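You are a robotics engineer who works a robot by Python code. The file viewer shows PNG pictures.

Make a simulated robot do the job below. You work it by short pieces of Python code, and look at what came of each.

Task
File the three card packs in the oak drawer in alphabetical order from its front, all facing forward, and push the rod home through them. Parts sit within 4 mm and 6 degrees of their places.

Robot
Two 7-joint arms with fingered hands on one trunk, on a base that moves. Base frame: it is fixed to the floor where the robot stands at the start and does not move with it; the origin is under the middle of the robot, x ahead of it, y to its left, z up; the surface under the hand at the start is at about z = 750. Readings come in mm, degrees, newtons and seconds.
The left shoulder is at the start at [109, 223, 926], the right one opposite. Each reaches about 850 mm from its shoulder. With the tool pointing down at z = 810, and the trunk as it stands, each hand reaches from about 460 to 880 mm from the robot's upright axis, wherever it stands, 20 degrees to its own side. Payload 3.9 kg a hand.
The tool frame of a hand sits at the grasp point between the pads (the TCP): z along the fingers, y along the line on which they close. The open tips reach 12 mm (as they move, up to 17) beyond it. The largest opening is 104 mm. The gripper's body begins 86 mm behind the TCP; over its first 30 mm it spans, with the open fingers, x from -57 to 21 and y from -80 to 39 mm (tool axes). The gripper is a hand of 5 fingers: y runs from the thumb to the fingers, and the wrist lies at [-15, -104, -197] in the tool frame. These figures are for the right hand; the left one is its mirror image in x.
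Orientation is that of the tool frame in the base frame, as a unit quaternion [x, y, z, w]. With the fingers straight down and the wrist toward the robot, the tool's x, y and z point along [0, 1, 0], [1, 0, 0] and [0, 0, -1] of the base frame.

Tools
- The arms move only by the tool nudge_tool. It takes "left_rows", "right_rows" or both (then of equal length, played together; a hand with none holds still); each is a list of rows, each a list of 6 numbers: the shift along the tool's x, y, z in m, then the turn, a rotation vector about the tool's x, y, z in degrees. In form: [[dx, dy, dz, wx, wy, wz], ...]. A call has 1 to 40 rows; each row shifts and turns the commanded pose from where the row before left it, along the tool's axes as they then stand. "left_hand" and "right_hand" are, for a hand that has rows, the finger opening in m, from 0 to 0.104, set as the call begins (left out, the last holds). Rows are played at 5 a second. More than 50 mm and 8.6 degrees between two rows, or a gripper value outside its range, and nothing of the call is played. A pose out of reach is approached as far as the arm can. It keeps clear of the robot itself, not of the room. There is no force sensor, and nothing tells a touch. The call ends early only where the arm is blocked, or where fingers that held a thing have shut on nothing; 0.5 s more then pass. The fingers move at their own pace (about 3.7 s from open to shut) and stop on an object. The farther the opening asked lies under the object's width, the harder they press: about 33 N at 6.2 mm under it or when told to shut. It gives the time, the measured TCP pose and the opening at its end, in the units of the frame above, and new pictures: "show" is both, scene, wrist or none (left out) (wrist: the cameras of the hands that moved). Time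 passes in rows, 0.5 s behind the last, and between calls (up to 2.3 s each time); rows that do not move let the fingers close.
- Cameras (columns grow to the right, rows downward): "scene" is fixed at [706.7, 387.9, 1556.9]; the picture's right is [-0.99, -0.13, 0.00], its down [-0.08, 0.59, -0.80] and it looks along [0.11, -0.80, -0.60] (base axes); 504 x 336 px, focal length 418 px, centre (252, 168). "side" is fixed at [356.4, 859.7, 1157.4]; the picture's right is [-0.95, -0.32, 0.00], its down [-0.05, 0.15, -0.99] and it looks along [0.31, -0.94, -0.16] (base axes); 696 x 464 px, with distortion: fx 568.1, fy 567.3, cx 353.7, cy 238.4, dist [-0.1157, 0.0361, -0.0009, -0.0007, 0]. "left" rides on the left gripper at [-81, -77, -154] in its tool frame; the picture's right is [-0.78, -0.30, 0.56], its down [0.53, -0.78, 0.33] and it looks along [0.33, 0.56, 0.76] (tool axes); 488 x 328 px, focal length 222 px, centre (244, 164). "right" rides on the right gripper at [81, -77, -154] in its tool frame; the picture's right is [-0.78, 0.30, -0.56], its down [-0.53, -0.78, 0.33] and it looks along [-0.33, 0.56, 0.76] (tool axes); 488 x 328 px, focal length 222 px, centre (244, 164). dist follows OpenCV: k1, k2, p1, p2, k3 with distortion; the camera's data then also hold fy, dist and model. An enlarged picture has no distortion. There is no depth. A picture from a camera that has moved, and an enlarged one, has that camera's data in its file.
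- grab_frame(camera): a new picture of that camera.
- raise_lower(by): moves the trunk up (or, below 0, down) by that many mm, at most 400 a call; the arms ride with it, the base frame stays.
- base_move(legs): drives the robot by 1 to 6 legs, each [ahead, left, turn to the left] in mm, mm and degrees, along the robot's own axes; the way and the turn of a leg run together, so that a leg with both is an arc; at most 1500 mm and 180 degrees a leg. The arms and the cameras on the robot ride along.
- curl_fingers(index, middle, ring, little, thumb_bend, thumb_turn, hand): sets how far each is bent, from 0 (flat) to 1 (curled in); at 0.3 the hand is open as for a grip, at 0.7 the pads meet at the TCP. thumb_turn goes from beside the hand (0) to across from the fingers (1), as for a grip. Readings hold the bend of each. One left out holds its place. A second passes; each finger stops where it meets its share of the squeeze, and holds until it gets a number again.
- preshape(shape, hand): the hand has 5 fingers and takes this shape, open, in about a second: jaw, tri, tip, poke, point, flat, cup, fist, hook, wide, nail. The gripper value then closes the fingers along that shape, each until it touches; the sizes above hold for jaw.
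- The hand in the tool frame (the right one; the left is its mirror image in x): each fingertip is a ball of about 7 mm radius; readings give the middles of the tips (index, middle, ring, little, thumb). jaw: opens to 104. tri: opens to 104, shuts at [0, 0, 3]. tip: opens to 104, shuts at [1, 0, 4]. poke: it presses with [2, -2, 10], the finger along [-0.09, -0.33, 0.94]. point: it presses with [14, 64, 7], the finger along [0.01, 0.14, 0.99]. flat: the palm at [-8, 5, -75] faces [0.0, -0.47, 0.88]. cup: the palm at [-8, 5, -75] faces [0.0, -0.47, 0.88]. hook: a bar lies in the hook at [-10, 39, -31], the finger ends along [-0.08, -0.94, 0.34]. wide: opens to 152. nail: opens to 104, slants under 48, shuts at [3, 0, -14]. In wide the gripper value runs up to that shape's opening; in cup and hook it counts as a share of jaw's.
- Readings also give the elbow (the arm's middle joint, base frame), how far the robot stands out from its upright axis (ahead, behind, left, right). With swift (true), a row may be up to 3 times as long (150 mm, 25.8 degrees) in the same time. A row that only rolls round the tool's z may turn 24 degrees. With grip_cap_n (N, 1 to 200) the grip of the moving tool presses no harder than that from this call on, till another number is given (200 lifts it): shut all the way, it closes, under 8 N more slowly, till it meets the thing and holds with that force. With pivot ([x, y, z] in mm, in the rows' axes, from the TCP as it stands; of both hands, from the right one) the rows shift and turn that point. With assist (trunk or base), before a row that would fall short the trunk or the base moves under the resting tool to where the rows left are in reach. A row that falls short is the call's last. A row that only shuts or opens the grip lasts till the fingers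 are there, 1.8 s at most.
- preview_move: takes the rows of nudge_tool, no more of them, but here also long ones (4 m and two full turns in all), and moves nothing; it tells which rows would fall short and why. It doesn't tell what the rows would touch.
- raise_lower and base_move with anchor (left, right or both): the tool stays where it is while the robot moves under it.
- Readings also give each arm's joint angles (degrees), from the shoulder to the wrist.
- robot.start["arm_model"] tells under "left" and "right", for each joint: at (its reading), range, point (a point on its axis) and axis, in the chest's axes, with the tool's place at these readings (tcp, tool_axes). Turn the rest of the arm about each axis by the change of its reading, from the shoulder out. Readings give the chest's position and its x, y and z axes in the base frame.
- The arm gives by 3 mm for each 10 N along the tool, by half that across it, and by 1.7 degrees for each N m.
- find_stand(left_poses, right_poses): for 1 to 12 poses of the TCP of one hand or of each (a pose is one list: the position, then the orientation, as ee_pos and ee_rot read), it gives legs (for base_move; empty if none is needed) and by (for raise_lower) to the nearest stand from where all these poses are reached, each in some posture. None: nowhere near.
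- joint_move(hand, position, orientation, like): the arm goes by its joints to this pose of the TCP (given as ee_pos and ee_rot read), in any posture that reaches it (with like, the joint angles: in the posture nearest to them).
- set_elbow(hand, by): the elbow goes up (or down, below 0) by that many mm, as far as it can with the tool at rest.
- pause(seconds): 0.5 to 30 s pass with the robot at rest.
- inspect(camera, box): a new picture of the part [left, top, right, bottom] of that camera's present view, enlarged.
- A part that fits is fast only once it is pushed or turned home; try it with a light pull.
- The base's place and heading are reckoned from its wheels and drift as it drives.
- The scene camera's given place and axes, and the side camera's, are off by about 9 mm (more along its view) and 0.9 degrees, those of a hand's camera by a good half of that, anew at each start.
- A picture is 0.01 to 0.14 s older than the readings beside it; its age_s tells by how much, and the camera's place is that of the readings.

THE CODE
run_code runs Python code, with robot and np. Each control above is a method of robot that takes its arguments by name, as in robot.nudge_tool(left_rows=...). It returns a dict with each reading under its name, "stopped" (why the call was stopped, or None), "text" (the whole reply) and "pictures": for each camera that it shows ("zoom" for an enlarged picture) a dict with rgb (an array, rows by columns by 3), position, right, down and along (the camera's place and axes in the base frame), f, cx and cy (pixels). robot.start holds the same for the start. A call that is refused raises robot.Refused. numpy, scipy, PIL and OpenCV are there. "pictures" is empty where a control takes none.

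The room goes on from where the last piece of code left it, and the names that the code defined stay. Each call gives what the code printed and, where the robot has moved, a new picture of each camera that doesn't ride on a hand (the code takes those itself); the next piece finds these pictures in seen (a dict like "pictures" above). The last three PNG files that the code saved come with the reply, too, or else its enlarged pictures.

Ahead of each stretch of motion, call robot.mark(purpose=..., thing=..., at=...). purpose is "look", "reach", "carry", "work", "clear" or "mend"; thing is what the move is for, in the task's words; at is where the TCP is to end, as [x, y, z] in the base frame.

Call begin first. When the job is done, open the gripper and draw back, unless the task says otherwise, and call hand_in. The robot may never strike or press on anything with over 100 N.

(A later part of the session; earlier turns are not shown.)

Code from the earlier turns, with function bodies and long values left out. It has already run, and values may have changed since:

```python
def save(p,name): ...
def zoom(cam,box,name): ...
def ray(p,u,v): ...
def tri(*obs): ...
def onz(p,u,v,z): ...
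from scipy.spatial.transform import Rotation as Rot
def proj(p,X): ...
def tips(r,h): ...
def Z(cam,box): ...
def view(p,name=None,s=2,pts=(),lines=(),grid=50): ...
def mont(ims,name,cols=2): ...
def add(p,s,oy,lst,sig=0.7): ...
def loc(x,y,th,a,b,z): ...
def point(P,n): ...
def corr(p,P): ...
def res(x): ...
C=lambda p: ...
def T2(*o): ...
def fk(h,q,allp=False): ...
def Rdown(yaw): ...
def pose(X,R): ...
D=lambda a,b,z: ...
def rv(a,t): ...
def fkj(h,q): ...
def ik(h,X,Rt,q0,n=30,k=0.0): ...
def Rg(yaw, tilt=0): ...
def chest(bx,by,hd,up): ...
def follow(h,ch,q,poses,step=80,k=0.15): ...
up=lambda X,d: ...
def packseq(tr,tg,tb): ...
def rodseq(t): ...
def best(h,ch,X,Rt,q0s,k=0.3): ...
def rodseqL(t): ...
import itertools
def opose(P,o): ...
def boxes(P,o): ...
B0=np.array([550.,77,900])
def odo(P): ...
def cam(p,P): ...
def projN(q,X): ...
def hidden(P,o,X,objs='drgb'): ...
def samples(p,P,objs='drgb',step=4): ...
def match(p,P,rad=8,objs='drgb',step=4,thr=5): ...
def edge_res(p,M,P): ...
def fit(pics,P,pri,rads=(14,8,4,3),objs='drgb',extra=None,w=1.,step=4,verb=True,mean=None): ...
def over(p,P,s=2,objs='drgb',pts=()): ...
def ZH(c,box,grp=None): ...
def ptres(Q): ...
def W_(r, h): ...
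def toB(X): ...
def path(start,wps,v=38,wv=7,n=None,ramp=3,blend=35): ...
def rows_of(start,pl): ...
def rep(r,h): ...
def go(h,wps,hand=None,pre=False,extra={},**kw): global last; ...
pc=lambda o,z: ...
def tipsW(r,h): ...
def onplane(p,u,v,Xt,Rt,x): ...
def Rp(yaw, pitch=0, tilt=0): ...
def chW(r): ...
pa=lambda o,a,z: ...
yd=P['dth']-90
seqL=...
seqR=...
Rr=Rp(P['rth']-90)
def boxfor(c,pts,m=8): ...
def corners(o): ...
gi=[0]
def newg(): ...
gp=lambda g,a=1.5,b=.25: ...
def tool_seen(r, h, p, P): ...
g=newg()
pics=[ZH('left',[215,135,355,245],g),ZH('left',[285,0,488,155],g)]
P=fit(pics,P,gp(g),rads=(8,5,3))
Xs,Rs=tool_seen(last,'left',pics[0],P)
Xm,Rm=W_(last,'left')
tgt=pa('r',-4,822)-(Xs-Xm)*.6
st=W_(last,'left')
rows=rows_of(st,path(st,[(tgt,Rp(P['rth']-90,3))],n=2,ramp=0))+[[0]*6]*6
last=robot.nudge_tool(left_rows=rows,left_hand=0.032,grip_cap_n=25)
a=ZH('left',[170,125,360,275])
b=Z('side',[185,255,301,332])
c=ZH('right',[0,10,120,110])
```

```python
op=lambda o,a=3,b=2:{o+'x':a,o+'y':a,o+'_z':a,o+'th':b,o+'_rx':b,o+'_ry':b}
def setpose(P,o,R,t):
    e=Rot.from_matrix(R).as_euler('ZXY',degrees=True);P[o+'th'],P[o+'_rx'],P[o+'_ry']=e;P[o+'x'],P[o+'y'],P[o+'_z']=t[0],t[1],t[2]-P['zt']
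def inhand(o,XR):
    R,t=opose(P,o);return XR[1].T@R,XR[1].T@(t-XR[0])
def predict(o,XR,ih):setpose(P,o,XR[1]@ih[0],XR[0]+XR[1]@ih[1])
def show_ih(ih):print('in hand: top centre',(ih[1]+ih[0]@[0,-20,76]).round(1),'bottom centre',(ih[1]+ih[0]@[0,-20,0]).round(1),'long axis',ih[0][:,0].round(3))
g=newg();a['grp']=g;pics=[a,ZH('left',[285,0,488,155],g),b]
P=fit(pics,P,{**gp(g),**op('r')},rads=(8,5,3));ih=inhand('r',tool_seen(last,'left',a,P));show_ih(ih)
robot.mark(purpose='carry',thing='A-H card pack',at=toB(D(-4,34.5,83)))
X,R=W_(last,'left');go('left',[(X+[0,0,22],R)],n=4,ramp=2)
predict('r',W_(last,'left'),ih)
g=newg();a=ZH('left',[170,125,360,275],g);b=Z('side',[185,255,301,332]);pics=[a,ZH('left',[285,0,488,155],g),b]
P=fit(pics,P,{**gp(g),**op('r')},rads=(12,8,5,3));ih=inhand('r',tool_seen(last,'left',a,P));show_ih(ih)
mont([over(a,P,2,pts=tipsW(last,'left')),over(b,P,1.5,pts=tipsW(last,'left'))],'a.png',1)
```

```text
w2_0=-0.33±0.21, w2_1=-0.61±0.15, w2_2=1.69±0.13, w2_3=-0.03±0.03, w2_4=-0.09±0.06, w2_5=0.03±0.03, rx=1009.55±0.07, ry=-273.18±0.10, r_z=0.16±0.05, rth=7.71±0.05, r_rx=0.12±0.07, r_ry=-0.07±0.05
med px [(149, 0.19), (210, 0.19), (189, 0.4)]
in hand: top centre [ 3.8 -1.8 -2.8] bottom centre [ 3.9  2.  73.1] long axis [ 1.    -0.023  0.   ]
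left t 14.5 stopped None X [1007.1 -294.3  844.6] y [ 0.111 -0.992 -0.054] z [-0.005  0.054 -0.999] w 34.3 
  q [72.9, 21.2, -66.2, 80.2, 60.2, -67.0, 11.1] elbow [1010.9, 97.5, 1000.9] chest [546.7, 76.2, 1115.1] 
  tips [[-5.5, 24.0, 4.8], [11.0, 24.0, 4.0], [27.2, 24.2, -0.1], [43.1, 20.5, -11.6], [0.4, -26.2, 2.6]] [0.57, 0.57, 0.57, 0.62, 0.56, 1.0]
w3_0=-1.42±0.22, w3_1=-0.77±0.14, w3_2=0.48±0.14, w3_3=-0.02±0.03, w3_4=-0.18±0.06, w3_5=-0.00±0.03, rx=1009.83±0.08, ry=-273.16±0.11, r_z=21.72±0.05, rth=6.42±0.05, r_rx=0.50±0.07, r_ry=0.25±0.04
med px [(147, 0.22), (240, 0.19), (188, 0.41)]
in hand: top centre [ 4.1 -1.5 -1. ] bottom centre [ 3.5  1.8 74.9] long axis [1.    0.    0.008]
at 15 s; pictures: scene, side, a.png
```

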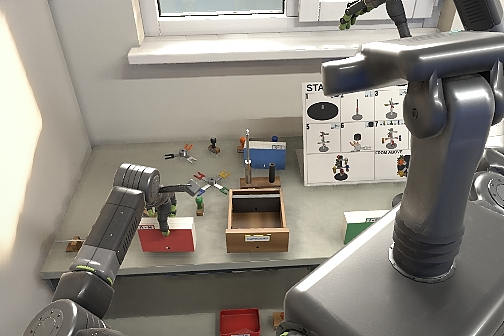

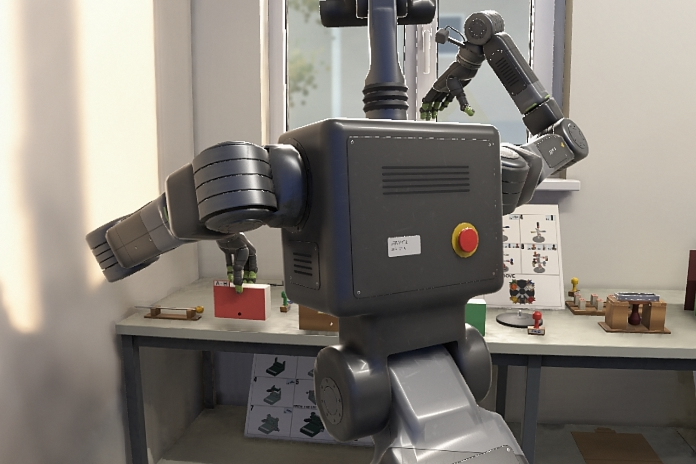

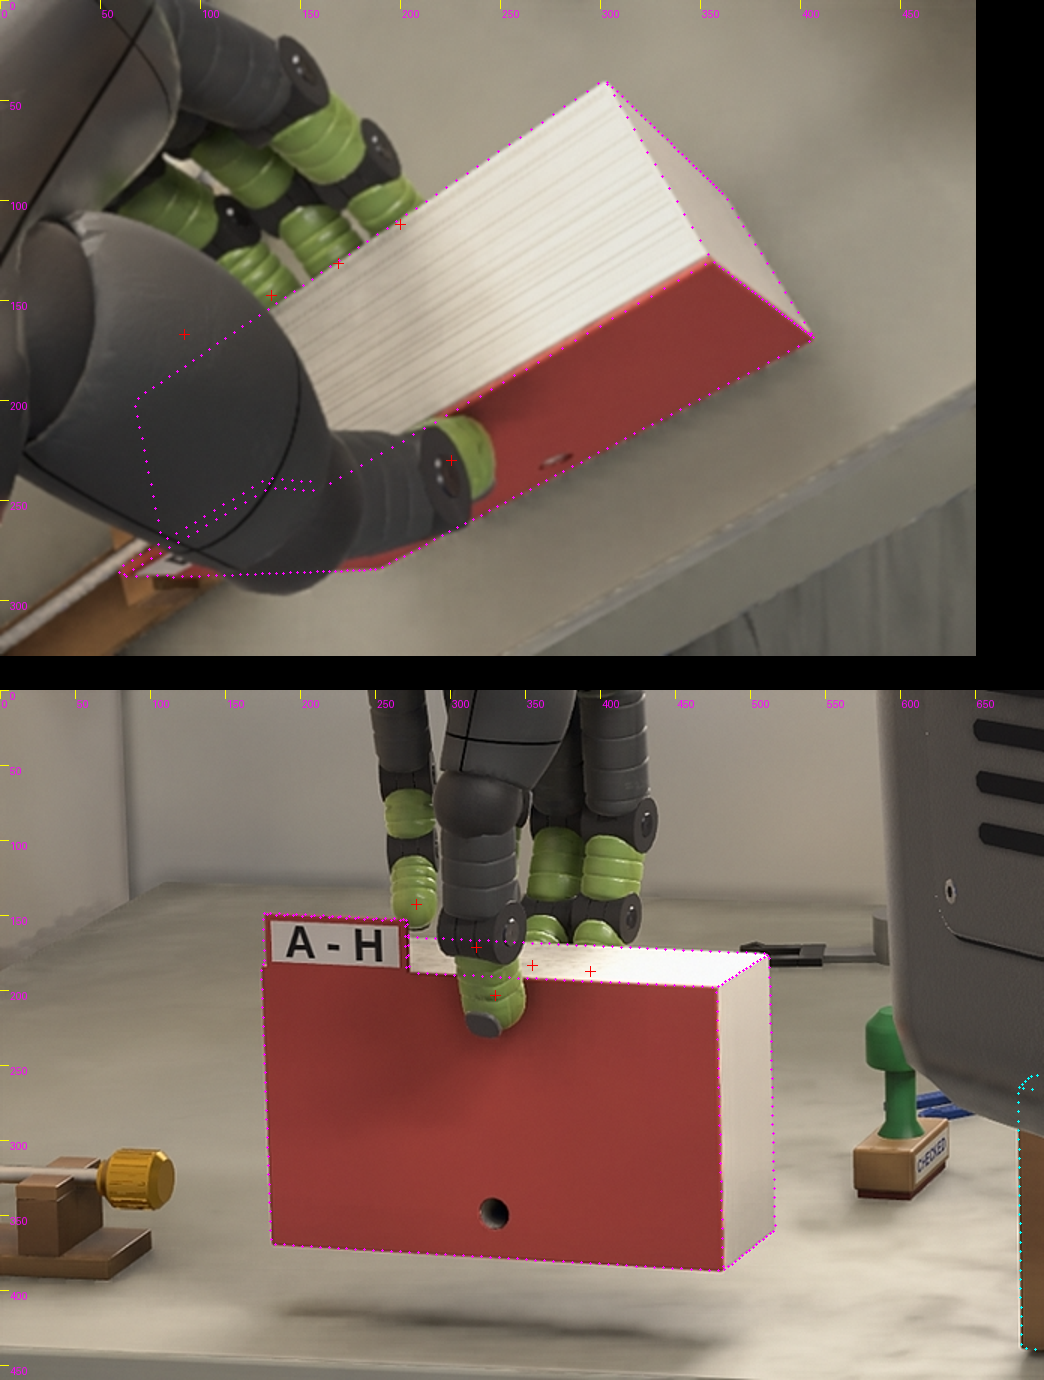

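```python
P['Tc']=2.0;P['Tt']=1.9
def tool_for(o,ih,a,b,z,dth=0,rx=0,ry=0):
    Ro=Rot.from_euler('ZXY',[P['dth']+dth,rx,ry],degrees=True).as_matrix();R=Ro@ih[0].T;return D(a,b,z)-R@ih[1],R
def indrawer(o,Q=None):
    Q=Q or P;Rd,td=opose(Q,'d');R,t=opose(Q,o);f=lambda v:(Rd.T@(R@v+t-td))*[1,-1,1];w=Q['W']/2
    print(o,'a,b,z',f(np.zeros(3)).round(2),'yaw %.2f rx %.2f ry %.2f'%(Q[o+'th']-Q['dth'],Q[o+'_rx'],Q[o+'_ry']))
    for n,v in dict(fbl=[w,0,0],fbr=[-w,0,0],bbl=[w,-Q['T'],0],bbr=[-w,-Q['T'],0],ftl=[w,0,Q['H']],ftr=[-w,0,Q['H']]).items():print('   ',n,f(np.array(v)).round(1),end='')
    print()
go('left',[tool_for('r',ih,175,0,90),tool_for('r',ih,0,18.5,90),tool_for('r',ih,0,18,61)],v=32,blend=30)
predict('r',W_(last,'left'),ih)
g=newg();g2=newg()
pics=[ZH('left',[170,125,360,275],g),ZH('left',[170,50,400,215],g),Z('scene',[200,165,320,255]),ZH('right',[0,95,150,201],g2)]
mont([over(p,P,1.5) for p in pics],'a.png',2)
```

```text
left t 17.4 stopped None X [ 797.9 -352.   885. ] y [ 0.137 -0.989 -0.047] z [ 0.002  0.048 -0.999] w 33.6 
  q [76.6, 0.1, -73.0, 88.9, 47.0, -80.0, 41.3] elbow [942.7, -6.1, 1012.4] chest [545.2, 74.6, 1115.1] 
  tips [[-5.5, 24.0, 4.8], [11.0, 24.0, 4.0], [27.8, 23.1, 0.5], [43.1, 20.5, -11.6], [0.4, -26.2, 2.6]] [0.57, 0.57, 0.58, 0.62, 0.56, 1.0]
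at 17 s; pictures: scene, side, a.png
```

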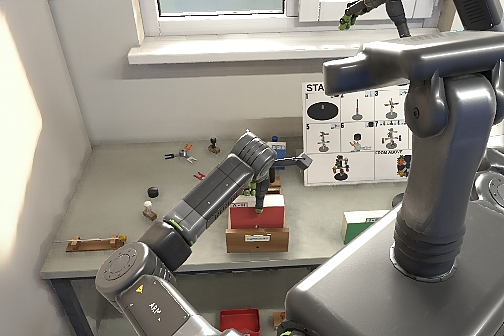

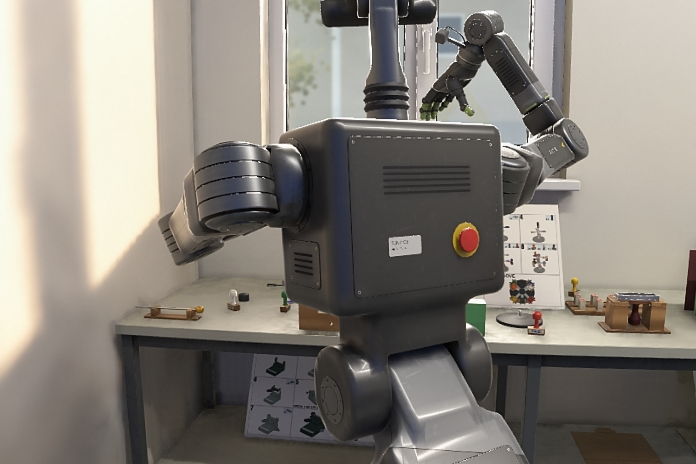

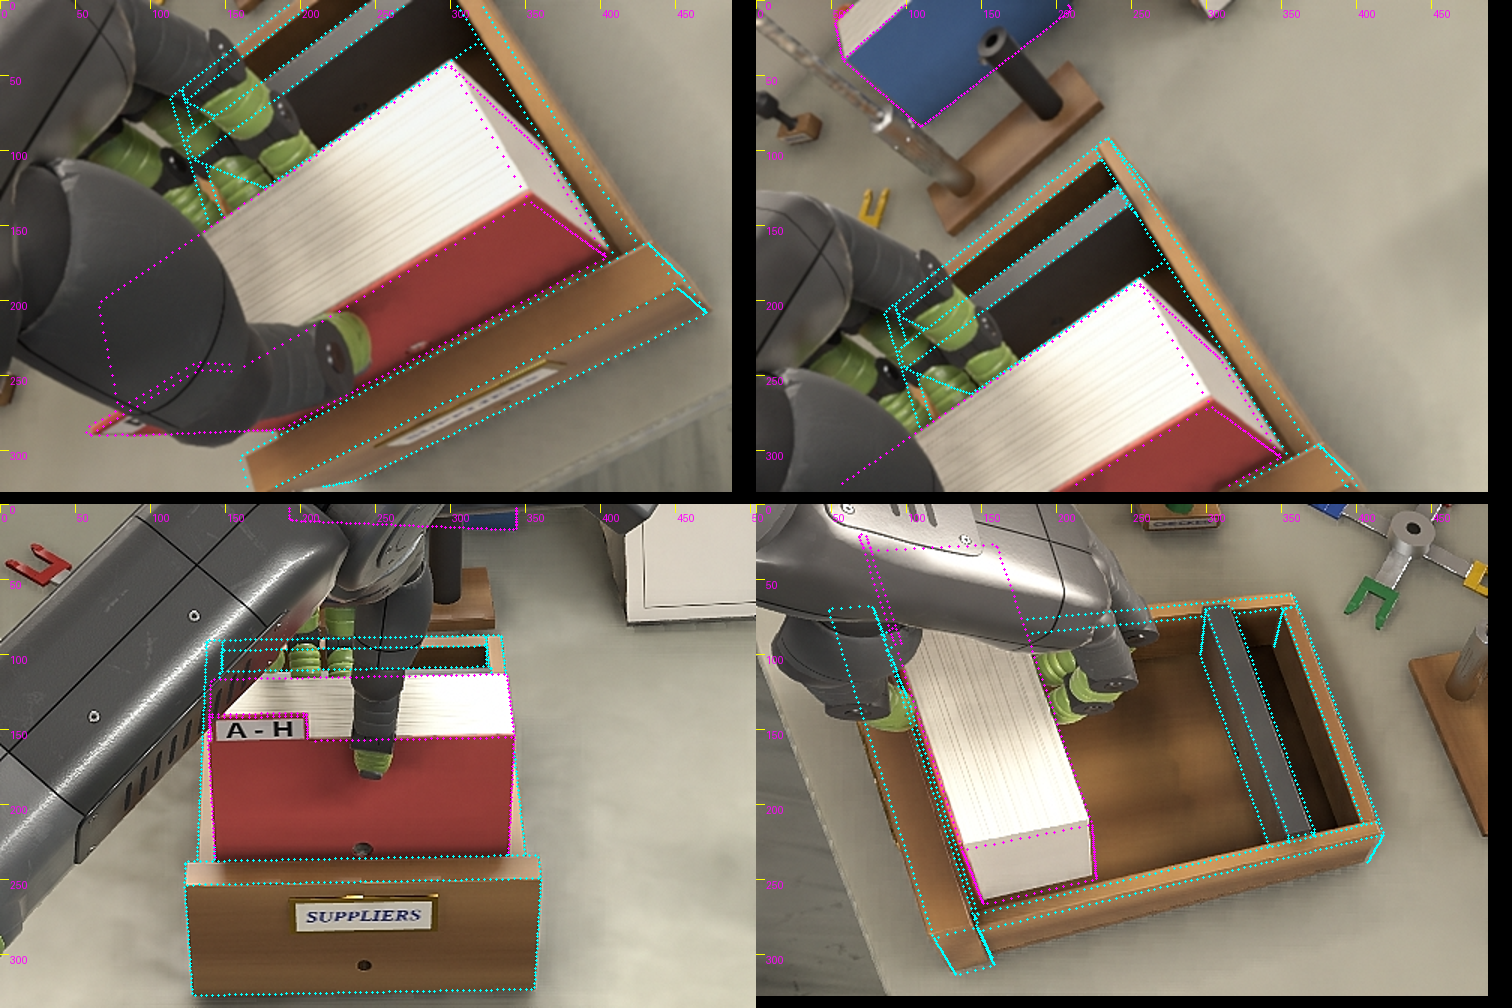

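```python
def occl(r):
    out=[]
    for h,s in(('right',1),('left',-1)):
        X,R=W_(r,h);T=np.array(r[h+'_fingertips'])*[s,1,1];segs=[]
        for i in range(4):
            k=np.array([T[i,0],28,-74]);m=(k+T[i])/2+[0,max(0,(60-T[i,1]))*.45+2,5];segs+=[(k,m,12),(m,T[i],12)]
        m=np.array([2,T[4,1]*.5-25,-30]);segs+=[(np.array([5,-32,-95]),np.array([3,-36,-60]),22),(np.array([3,-36,-60]),m,14),(m,T[4],13)]
        for x in(0,-20,-38):segs.append((np.array([x,18,-80]),np.array([x*.4-9,-50,-122]),25))
        segs.append((np.array([-15,-58,-135]),np.array([-15,-104,-197]),42))
        Ro,to=odo(P);el=R.T@(Ro@(np.array(r[h+'_elbow'])-B0)+B0+to-X)*[s,1,1];segs.append((np.array([-15,-104,-197]),el,45))
        for A,Bq,rad in segs:
            for t in np.linspace(0,1,int(np.linalg.norm(Bq-A)/rad*2)+2):out.append(np.r_[X+R@((A+(Bq-A)*t)*[s,1,1]),rad])
    return np.array(out)
_samples=samples
def samples(p,P,objs='drgb',step=4):
    out=_samples(p,P,objs,step)
    if 'occ' not in p:return out
    o=cam(p,P)['position'];S=p['occ'];res_=[]
    for ob,bi,F,uv,n,ax,c in out:
        R,t=opose(P,ob);lo,hi=boxes(P,ob)[bi];d=(lo+F*(hi-lo))@R.T+t-o;cv=S[:,:3]-o
        tt=np.clip(d@cv.T/(d*d).sum(1)[:,None],0,1);ok=(np.linalg.norm(tt[...,None]*d[:,None]-cv[None],axis=2)>S[:,3]).all(1)
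        if ok.any():res_.append((ob,bi,F[ok],uv[ok],n[ok],ax,c))
    return res_
def tag(pics):
    oc=occl(last)
    for p in pics:p['occ']=oc
    return pics
tag(pics)
P=fit(pics,P,{**gp(g),**gp(g2),**op('r')},rads=(8,5,3,2),step=3);indrawer('r');ih=inhand('r',tool_seen(last,'left',pics[0],P));show_ih(ih)
Q=fit(pics[2:],P,{**gp(g2),**op('r')},rads=(3,2),step=3,verb=False);indrawer('r',Q)
Q=fit(pics[:2],P,{**gp(g),**op('r')},rads=(3,2),step=3,verb=False);indrawer('r',Q)
mont([over(p,P,1.5) for p in pics],'a.png',2)
```

```text
w4_0=-0.22±0.18, w4_1=1.09±0.13, w4_2=0.54±0.09, w4_3=0.06±0.02, w4_4=-0.22±0.04, w4_5=0.15±0.03, w5_0=-1.23±0.41, w5_1=1.95±0.60, w5_2=0.62±0.31, w5_3=0.08±0.04, w5_4=0.23±0.04, w5_5=-0.07±0.05, rx=798.77±0.06, ry=-329.52±0.07, r_z=61.93±0.13, rth=8.45±0.06, r_rx=0.28±0.06, r_ry=-0.03±0.06
med px [(465, 0.3), (518, 0.27), (410, 0.35), (671, 0.17)]
r a,b,z [-0.23 17.46 61.93] yaw 0.60 rx 0.28 ry -0.03
    fbl [63.2 16.8 62. ]    fbr [-63.7  18.1  61.9]    bbl [63.6 56.6 61.8]    bbr [-63.2  58.   61.7]    ftl [ 63.2  17.2 137.8]    ftr [-63.7  18.5 137.7]
in hand: top centre [ 2.7 -1.8 -1.9] bottom centre [ 1.7  1.3 74. ] long axis [ 1.    -0.012  0.013]
r a,b,z [ 0.09 17.53 61.74] yaw 0.59 rx 0.17 ry -0.23
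    fbl [63.5 16.9 62. ]    fbr [-63.3  18.2  61.5]    bbl [63.9 56.7 61.9]    bbr [-62.9  58.   61.4]    ftl [ 63.2  17.1 137.8]    ftr [-63.6  18.4 137.3]
r a,b,z [-0.48 17.15 63.06] yaw 0.66 rx 0.23 ry -0.23
    fbl [63.  16.4 63.3]    fbr [-63.9  17.9  62.8]    bbl [63.4 56.3 63.2]    bbr [-63.5  57.7  62.7]    ftl [ 62.7  16.7 139.2]    ftr [-64.2  18.2 138.7]
at 17 s; pictures: a.png
```

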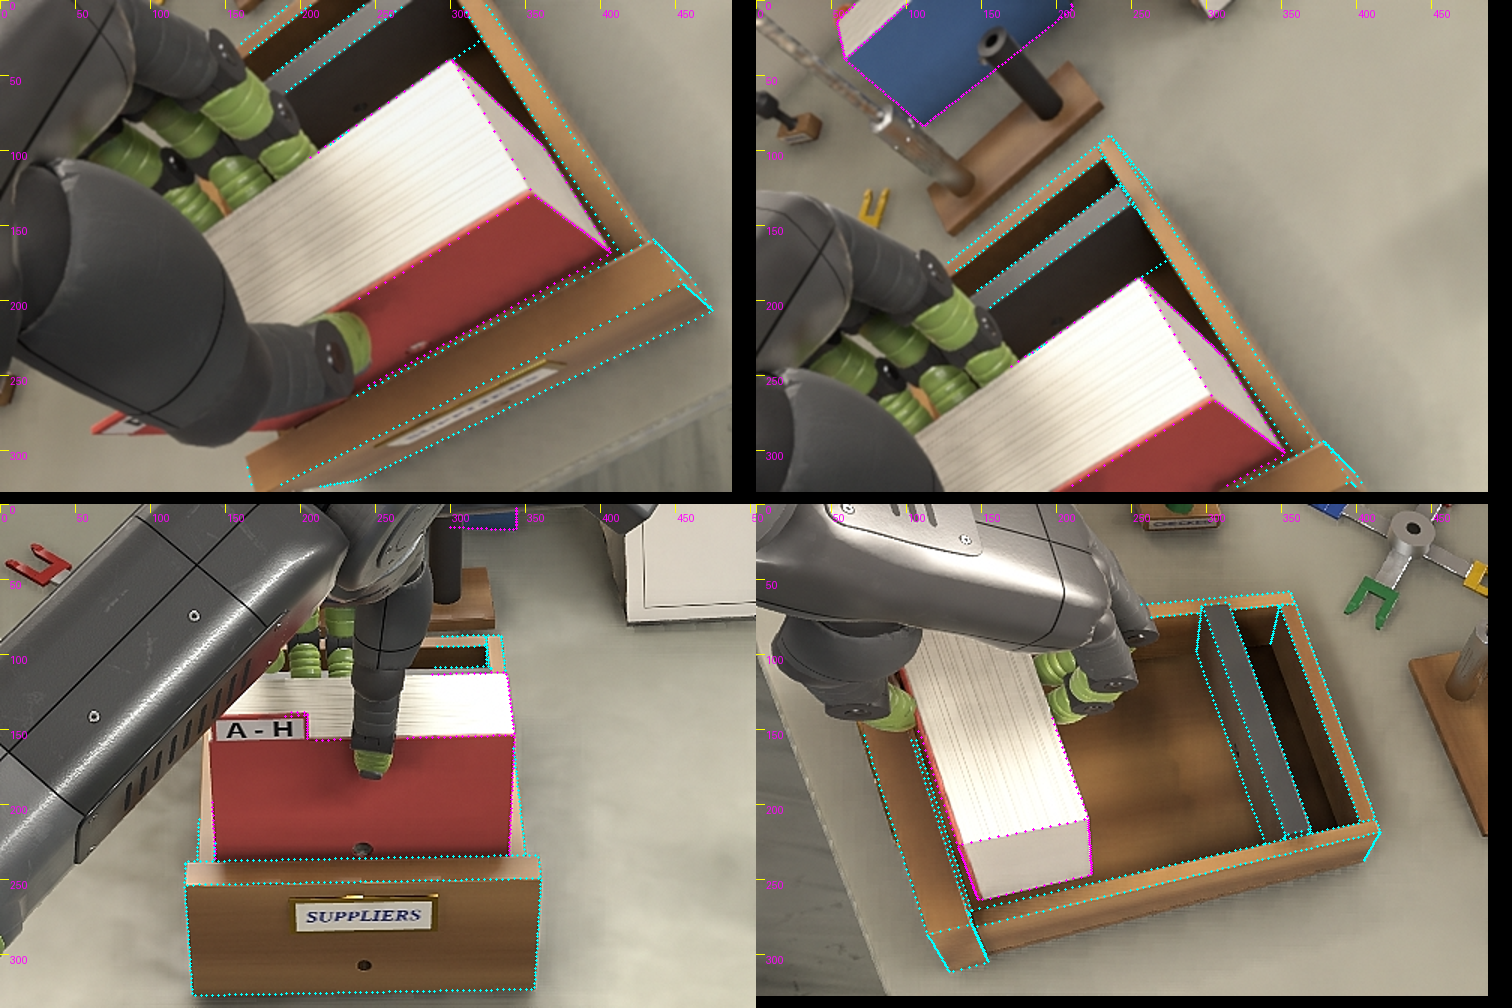

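```python
ihm=inhand('r',W_(last,'left'))
go('left',[tool_for('r',ihm,0,16,52),tool_for('r',ihm,0,14.6,25),tool_for('r',ihm,0,14.0,10)],v=9,ramp=2,blend=6)
predict('r',W_(last,'left'),ihm)
g=newg()
pics=tag([ZH('left',[170,125,380,285],g),ZH('left',[170,20,420,200],g),Z('scene',[200,178,314,254]),ZH('right',[0,95,150,201],g2)])
P=fit(pics,P,{**gp(g),**gp(g2),**op('r')},rads=(8,5,3,2),step=3);indrawer('r');show_ih(inhand('r',tool_seen(last,'left',pics[0],P)))
mont([over(p,P,1.5) for p in pics],'a.png',2)
```

```text
left t 19.6 stopped None X [ 797.4 -349.2  833.6] y [ 0.129 -0.991 -0.04 ] z [ 0.001  0.04  -0.999] w 33.1 
  q [72.0, 1.5, -76.8, 88.2, 42.8, -74.4, 41.6] elbow [942.7, 4.6, 985.7] chest [545.9, 76.7, 1116.7] 
  tips [[-5.5, 24.0, 4.8], [11.0, 24.0, 4.0], [27.8, 23.1, 0.5], [43.1, 20.5, -11.6], [0.2, -27.0, 3.5]] [0.57, 0.57, 0.58, 0.62, 0.56, 1.0]
w6_0=0.07±0.17, w6_1=-0.42±0.12, w6_2=-1.16±0.09, w6_3=-0.06±0.03, w6_4=-0.29±0.04, w6_5=0.17±0.03, w5_0=-0.73±0.51, w5_1=1.20±0.73, w5_2=1.17±0.37, w5_3=0.09±0.05, w5_4=0.21±0.05, w5_5=0.04±0.05, rx=799.67±0.18, ry=-329.08±0.26, r_z=9.84±0.15, rth=7.67±0.09, r_rx=-1.22±0.19, r_ry=-0.29±0.13
med px [(313, 0.21), (495, 0.27), (360, 0.36), (613, 0.19)]
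r a,b,z [ 0.72 17.14  9.84] yaw -0.18 rx -1.22 ry -0.29
    fbl [64.2 17.3 10.2]    fbr [-62.7  16.9   9.5]    bbl [64.  57.2 11. ]    bbr [-62.8  56.8  10.4]    ftl [63.8 15.7 86. ]    ftr [-63.1  15.3  85.4]
in hand: top centre [ 4.4 -1.2 -0.1] bottom centre [ 3.8  3.4 75.8] long axis [ 1.    -0.005  0.007]
at 20 s; pictures: scene, side, a.png
```

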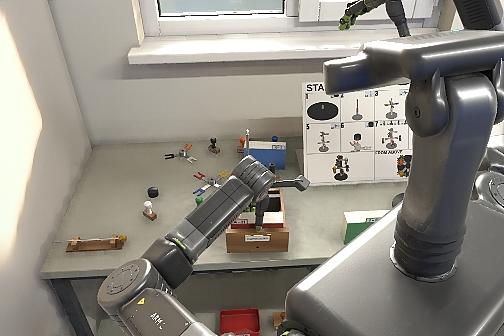

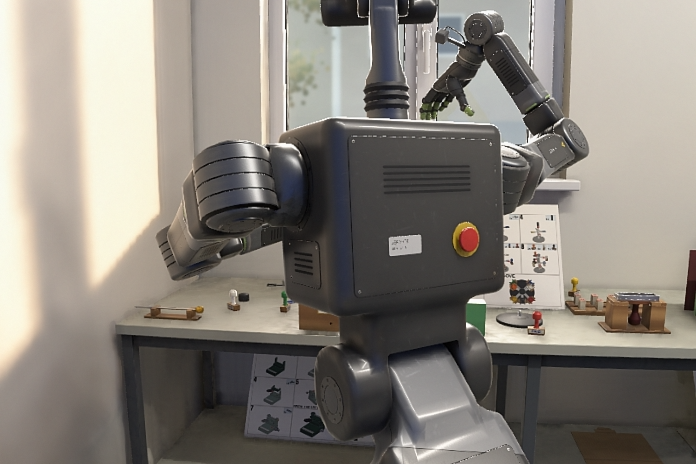

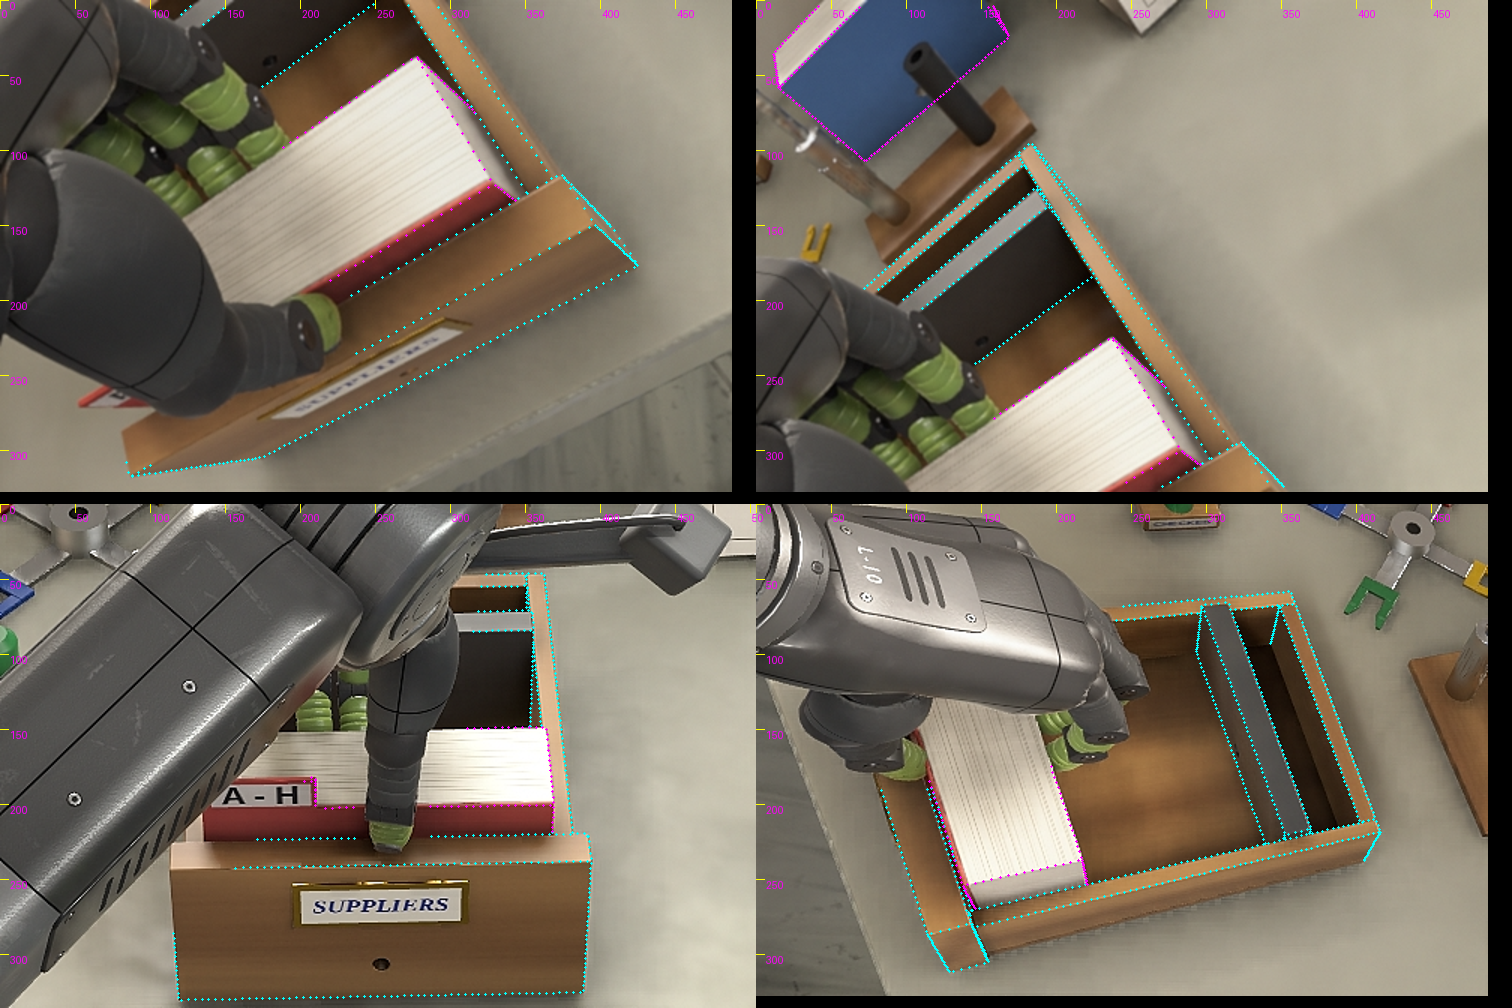

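```python
e1=ZH('right',[5,140,87,195],g2);e2=ZH('left',[265,135,365,215],g);e3=Z('scene',[216,205,300,261]);e4=ZH('left',[170,125,360,275],g)
pics2=tag([e1,e2,e3,e4])
P=fit(pics+pics2,P,{**gp(g),**gp(g2),**op('r')},rads=(4,3),step=3);indrawer('r');show_ih(inhand('r',tool_seen(last,'left',pics[0],P)))
mont([over(e1,P,2.4),over(e2,P,2.4)],'a.png',1);mont([view(e3,s=2),view(e4,s=2)],'b.png',1)
```

```text
w6_0=-0.09±0.12, w6_1=-0.39±0.09, w6_2=-1.09±0.07, w6_3=-0.05±0.02, w6_4=-0.26±0.03, w6_5=0.15±0.02, w5_0=-0.40±0.39, w5_1=1.41±0.65, w5_2=1.64±0.28, w5_3=0.06±0.04, w5_4=0.16±0.04, w5_5=0.11±0.05, rx=799.48±0.10, ry=-328.46±0.14, r_z=10.04±0.09, rth=7.73±0.05, r_rx=-0.78±0.10, r_ry=-0.20±0.07
med px [(318, 0.23), (501, 0.28), (360, 0.36), (607, 0.19), (235, 0.44), (186, 0.42), (268, 0.48), (290, 0.22)]
r a,b,z [ 0.61 16.5  10.04] yaw -0.11 rx -0.78 ry -0.20
    fbl [64.  16.6 10.3]    fbr [-62.8  16.4   9.8]    bbl [64.  56.5 10.8]    bbr [-62.9  56.2  10.4]    ftl [63.8 15.6 86.1]    ftr [-63.1  15.3  85.7]
in hand: top centre [ 4.3 -1.3 -0.2] bottom centre [ 3.7  2.7 75.7] long axis [ 1.    -0.006  0.008]
at 20 s; pictures: a.png, b.png
```

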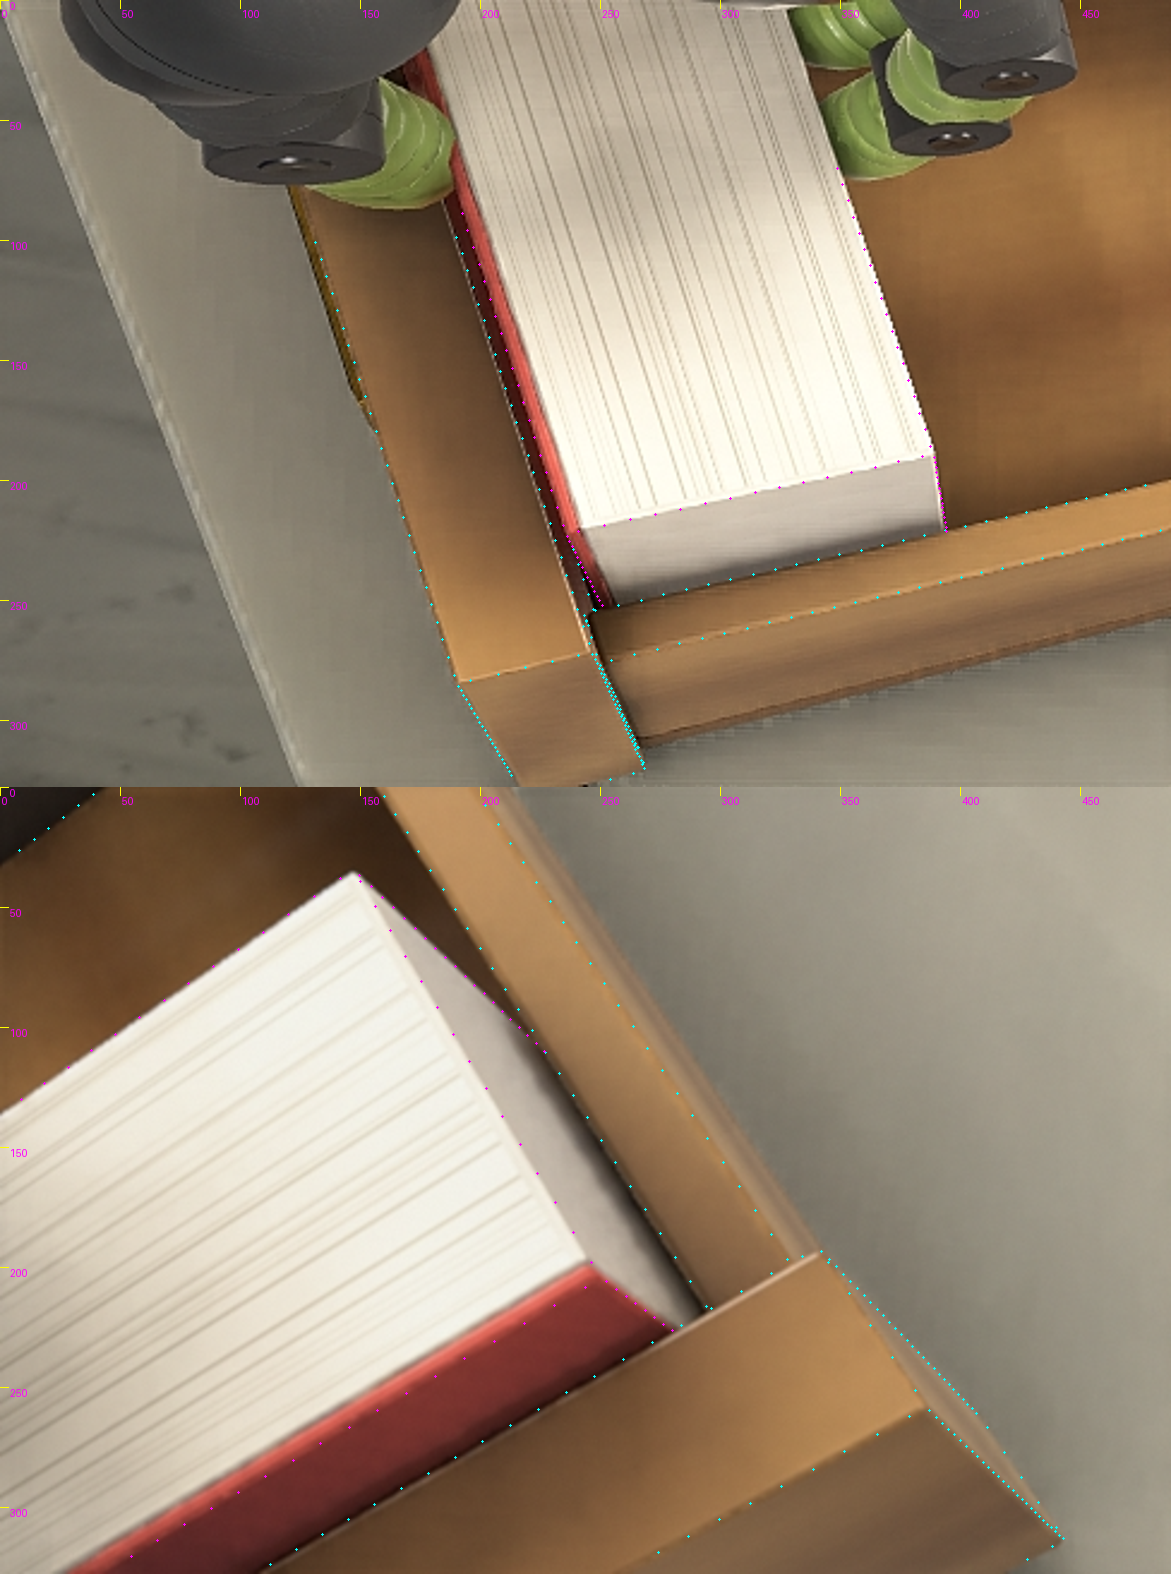

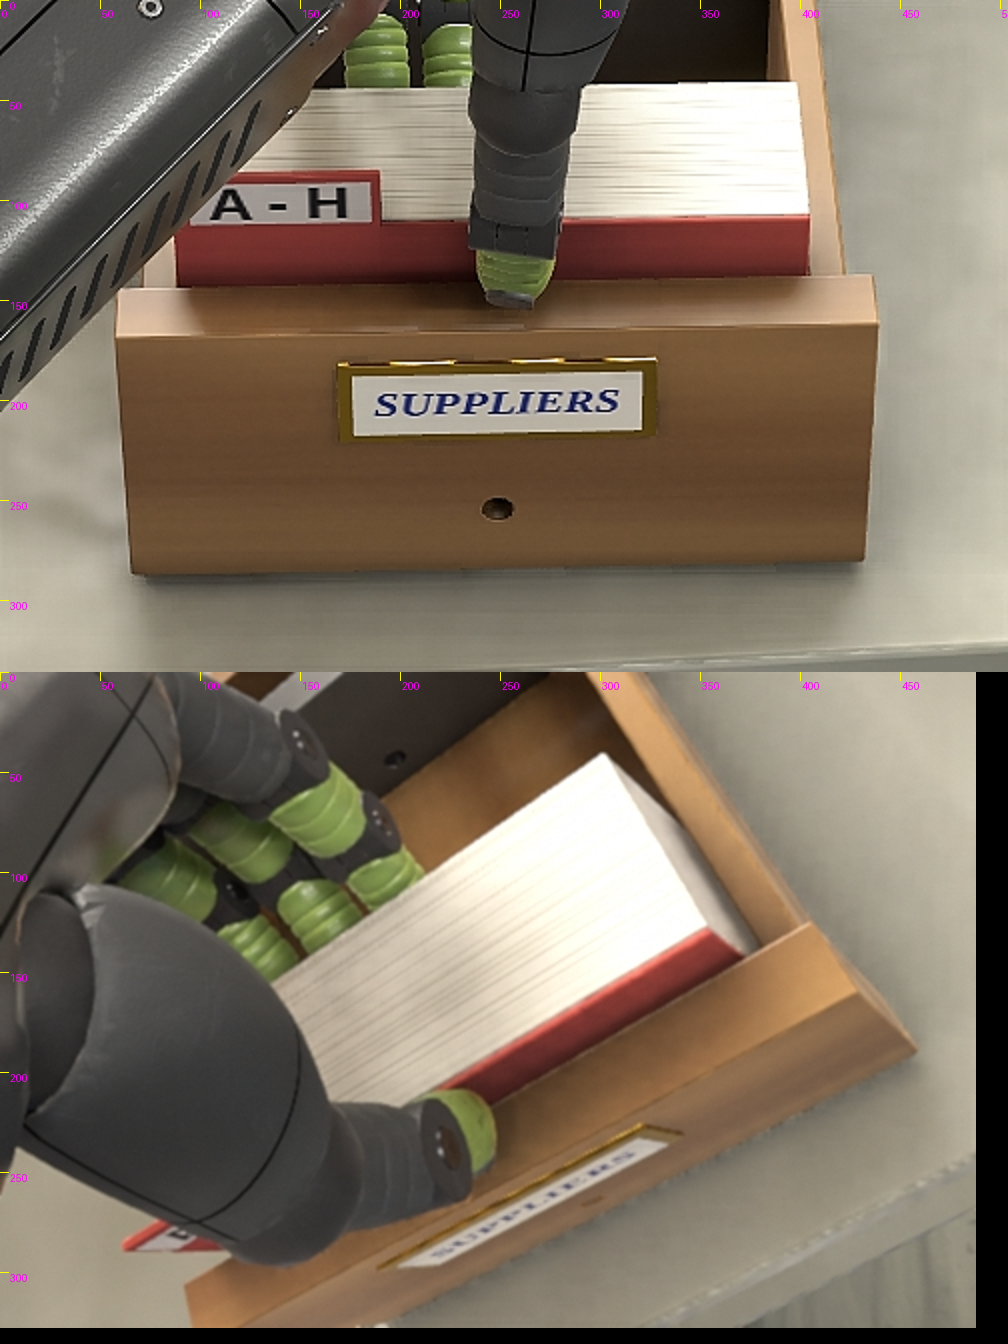

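```python
ihm=inhand('r',W_(last,'left'))
go('left',[tool_for('r',ihm,0.1,14.1,8.7,rx=-.2)],n=2,ramp=0)
predict('r',W_(last,'left'),ihm)
g=newg()
pics=tag([ZH('left',[170,125,380,285],g),ZH('left',[170,20,420,200],g),Z('scene',[200,178,314,254]),ZH('right',[0,95,150,201],g2),ZH('right',[5,140,87,195],g2),ZH('left',[265,135,365,215],g)])
P=fit(pics,P,{**gp(g),**gp(g2),**op('r')},rads=(10,5,3),step=3);indrawer('r');show_ih(inhand('r',tool_seen(last,'left',pics[0],P)))
mont([over(p,P,1.4) for p in pics],'a.png',2)
```

```text
left t 20.5 stopped None X [ 797.4 -347.8  833. ] y [ 0.129 -0.99  -0.05 ] z [ 0.001  0.05  -0.999] w 33.7 
  q [72.0, 1.4, -76.8, 88.1, 43.2, -74.7, 41.4] elbow [942.3, 4.0, 986.1] chest [545.9, 76.7, 1116.7] 
  tips [[-5.5, 24.0, 4.8], [11.0, 24.0, 4.0], [27.1, 23.8, 0.4], [43.1, 20.5, -11.6], [-0.2, -25.8, 3.0]] [0.57, 0.57, 0.58, 0.62, 0.56, 1.0]
w7_0=0.60±0.13, w7_1=0.57±0.10, w7_2=-0.77±0.09, w7_3=-0.02±0.02, w7_4=-0.16±0.03, w7_5=0.10±0.02, w5_0=-1.50±0.47, w5_1=1.20±0.65, w5_2=0.51±0.32, w5_3=0.07±0.04, w5_4=0.28±0.05, w5_5=0.06±0.05, rx=798.40±0.13, ry=-326.02±0.15, r_z=9.99±0.12, rth=7.96±0.06, r_rx=0.25±0.10, r_ry=0.33±0.09
med px [(309, 0.23), (498, 0.29), (365, 0.4), (604, 0.21), (227, 0.46), (184, 0.31)]
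r a,b,z [-0.12 13.93  9.99] yaw 0.12 rx 0.25 ry 0.33
    fbl [63.3 13.8  9.6]    fbr [-63.6  14.1  10.3]    bbl [63.4 53.7  9.4]    bbr [-63.5  53.9  10.2]    ftl [63.7 14.1 85.5]    ftr [-63.1  14.4  86.2]
in hand: top centre [ 4.4 -0.3 -1.5] bottom centre [ 3.2  3.1 74.4] long axis [ 1.    -0.01   0.016]
at 21 s; pictures: scene, side, a.png
```

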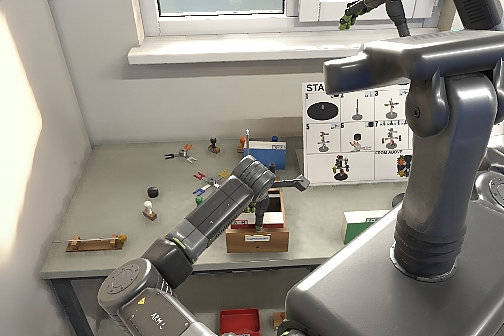

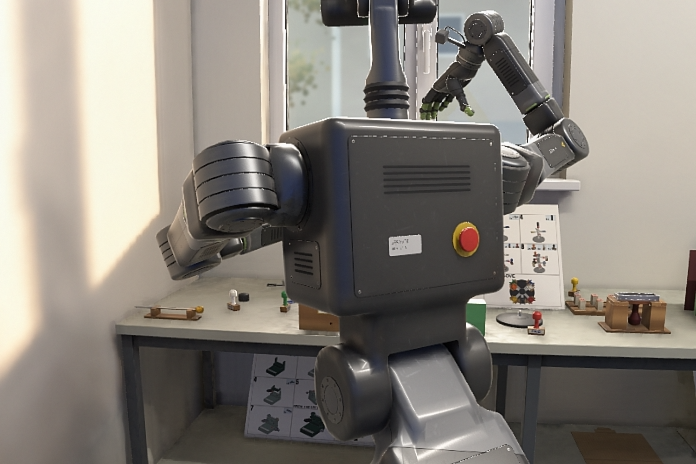

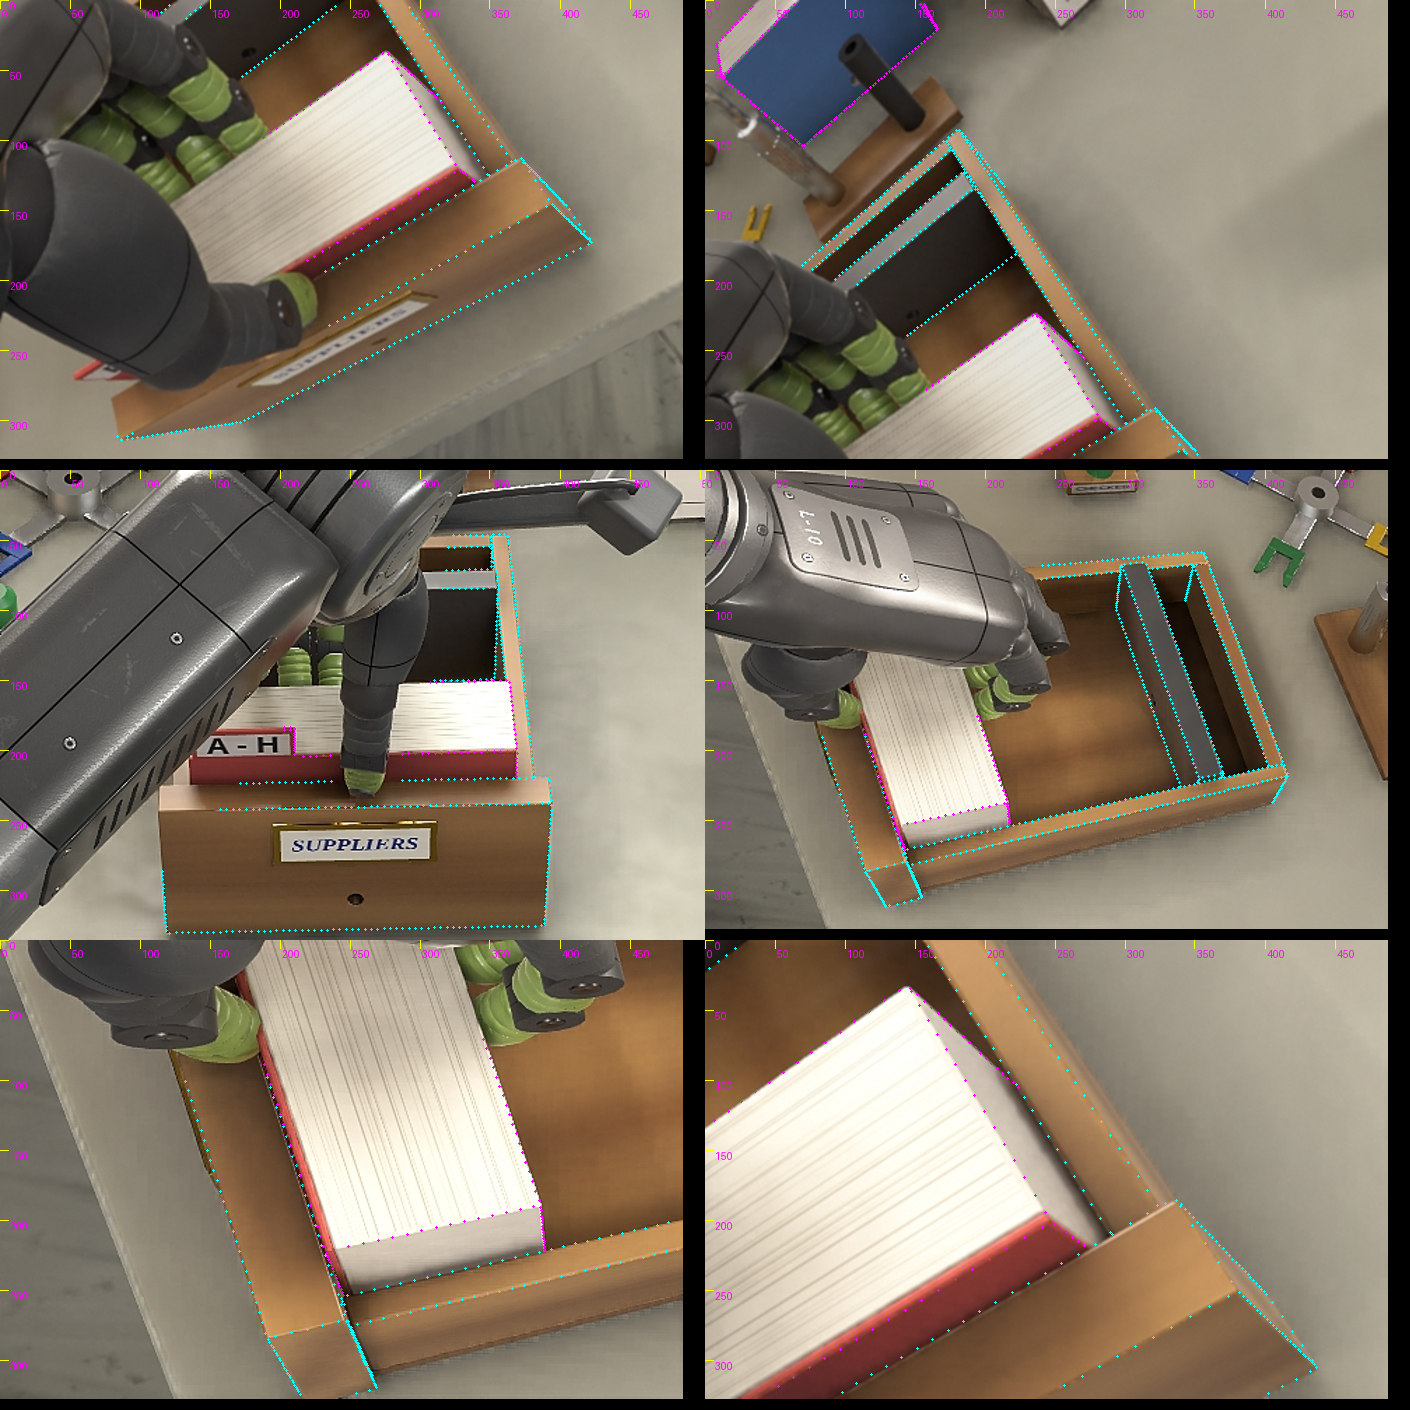

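```python
Lw=(np.array([1085,-330,970.]),Rp(-100))
robot.mark(purpose='clear',thing='A-H card pack',at=toB(Lw[0]))
st=W_(last,'left');rows=[[0]*6]*3+rows_of(st,path(st,[(st[0]+[0,0,70],st[1]),Lw],blend=35))
last=robot.nudge_tool(left_rows=rows,left_hand=0.056);rep(last,'left')
P['r_z']=8;P['r_rx']=P['r_ry']=0
gl=newg()
pics=tag([ZH('left',[340,10,488,150],gl),Z('scene',[200,178,314,254]),ZH('right',[0,95,150,201],g2),ZH('right',[5,140,87,195],g2)])
P=fit(pics,P,{**gp(gl),**gp(g2),'rx':3,'ry':3,'rth':2,'r_z':.3},rads=(10,5,3,2),step=3);indrawer('r')
Q=fit(pics[1:2],P,dict(dx=2,dy=2,dth=1),rads=(3,2),objs='d');print(P['dx'],P['dy'],P['dth'])
mont([over(p,P,1.4) for p in pics],'a.png',2)
```

```text
left t 25.1 stopped None X [1087.3 -328.9  966.3] y [-0.175 -0.985 -0.001] z [-0.008  0.003 -1.   ] w 56.2 
  q [88.0, 11.2, -55.3, 46.0, 79.4, -75.5, -29.8] elbow [998.4, 33.0, 1082.8] chest [546.3, 75.9, 1114.3] 
  tips [[-6.3, 35.3, 4.6], [10.5, 35.4, 3.7], [26.9, 35.3, -0.3], [42.5, 37.9, -12.2], [-0.2, -35.9, 2.5]] [0.48, 0.49, 0.49, 0.48, 0.49, 1.0]
w8_0=-1.87±0.29, w8_1=-0.10±0.27, w8_2=0.23±0.23, w8_3=-0.02±0.03, w8_4=-0.07±0.04, w8_5=0.08±0.04, w5_0=-2.28±0.41, w5_1=2.00±0.60, w5_2=0.40±0.27, w5_3=0.11±0.04, w5_4=0.35±0.04, w5_5=0.15±0.04, rx=798.60±0.04, ry=-326.08±0.03, rth=7.91±0.03, r_z=8.14±0.07
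med px [(601, 0.32), (782, 0.32), (780, 0.23), (265, 0.46)]
r a,b,z [ 0.06 14.02  8.14] yaw 0.06 rx 0.00 ry 0.00
    fbl [63.5 14.   8.1]    fbr [-63.4  14.1   8.1]    bbl [63.5 53.8  8.1]    bbr [-63.3  53.9   8.1]    ftl [63.5 14.  84. ]    ftr [-63.4  14.1  84. ]
dx=796.71±0.06, dy=-312.16±0.04, dth=7.83±0.03
med px [(463, 0.32)]
796.6227047313774 -312.1964528203478 7.8450262045168015
at 25 s; pictures: scene, side, a.png
```

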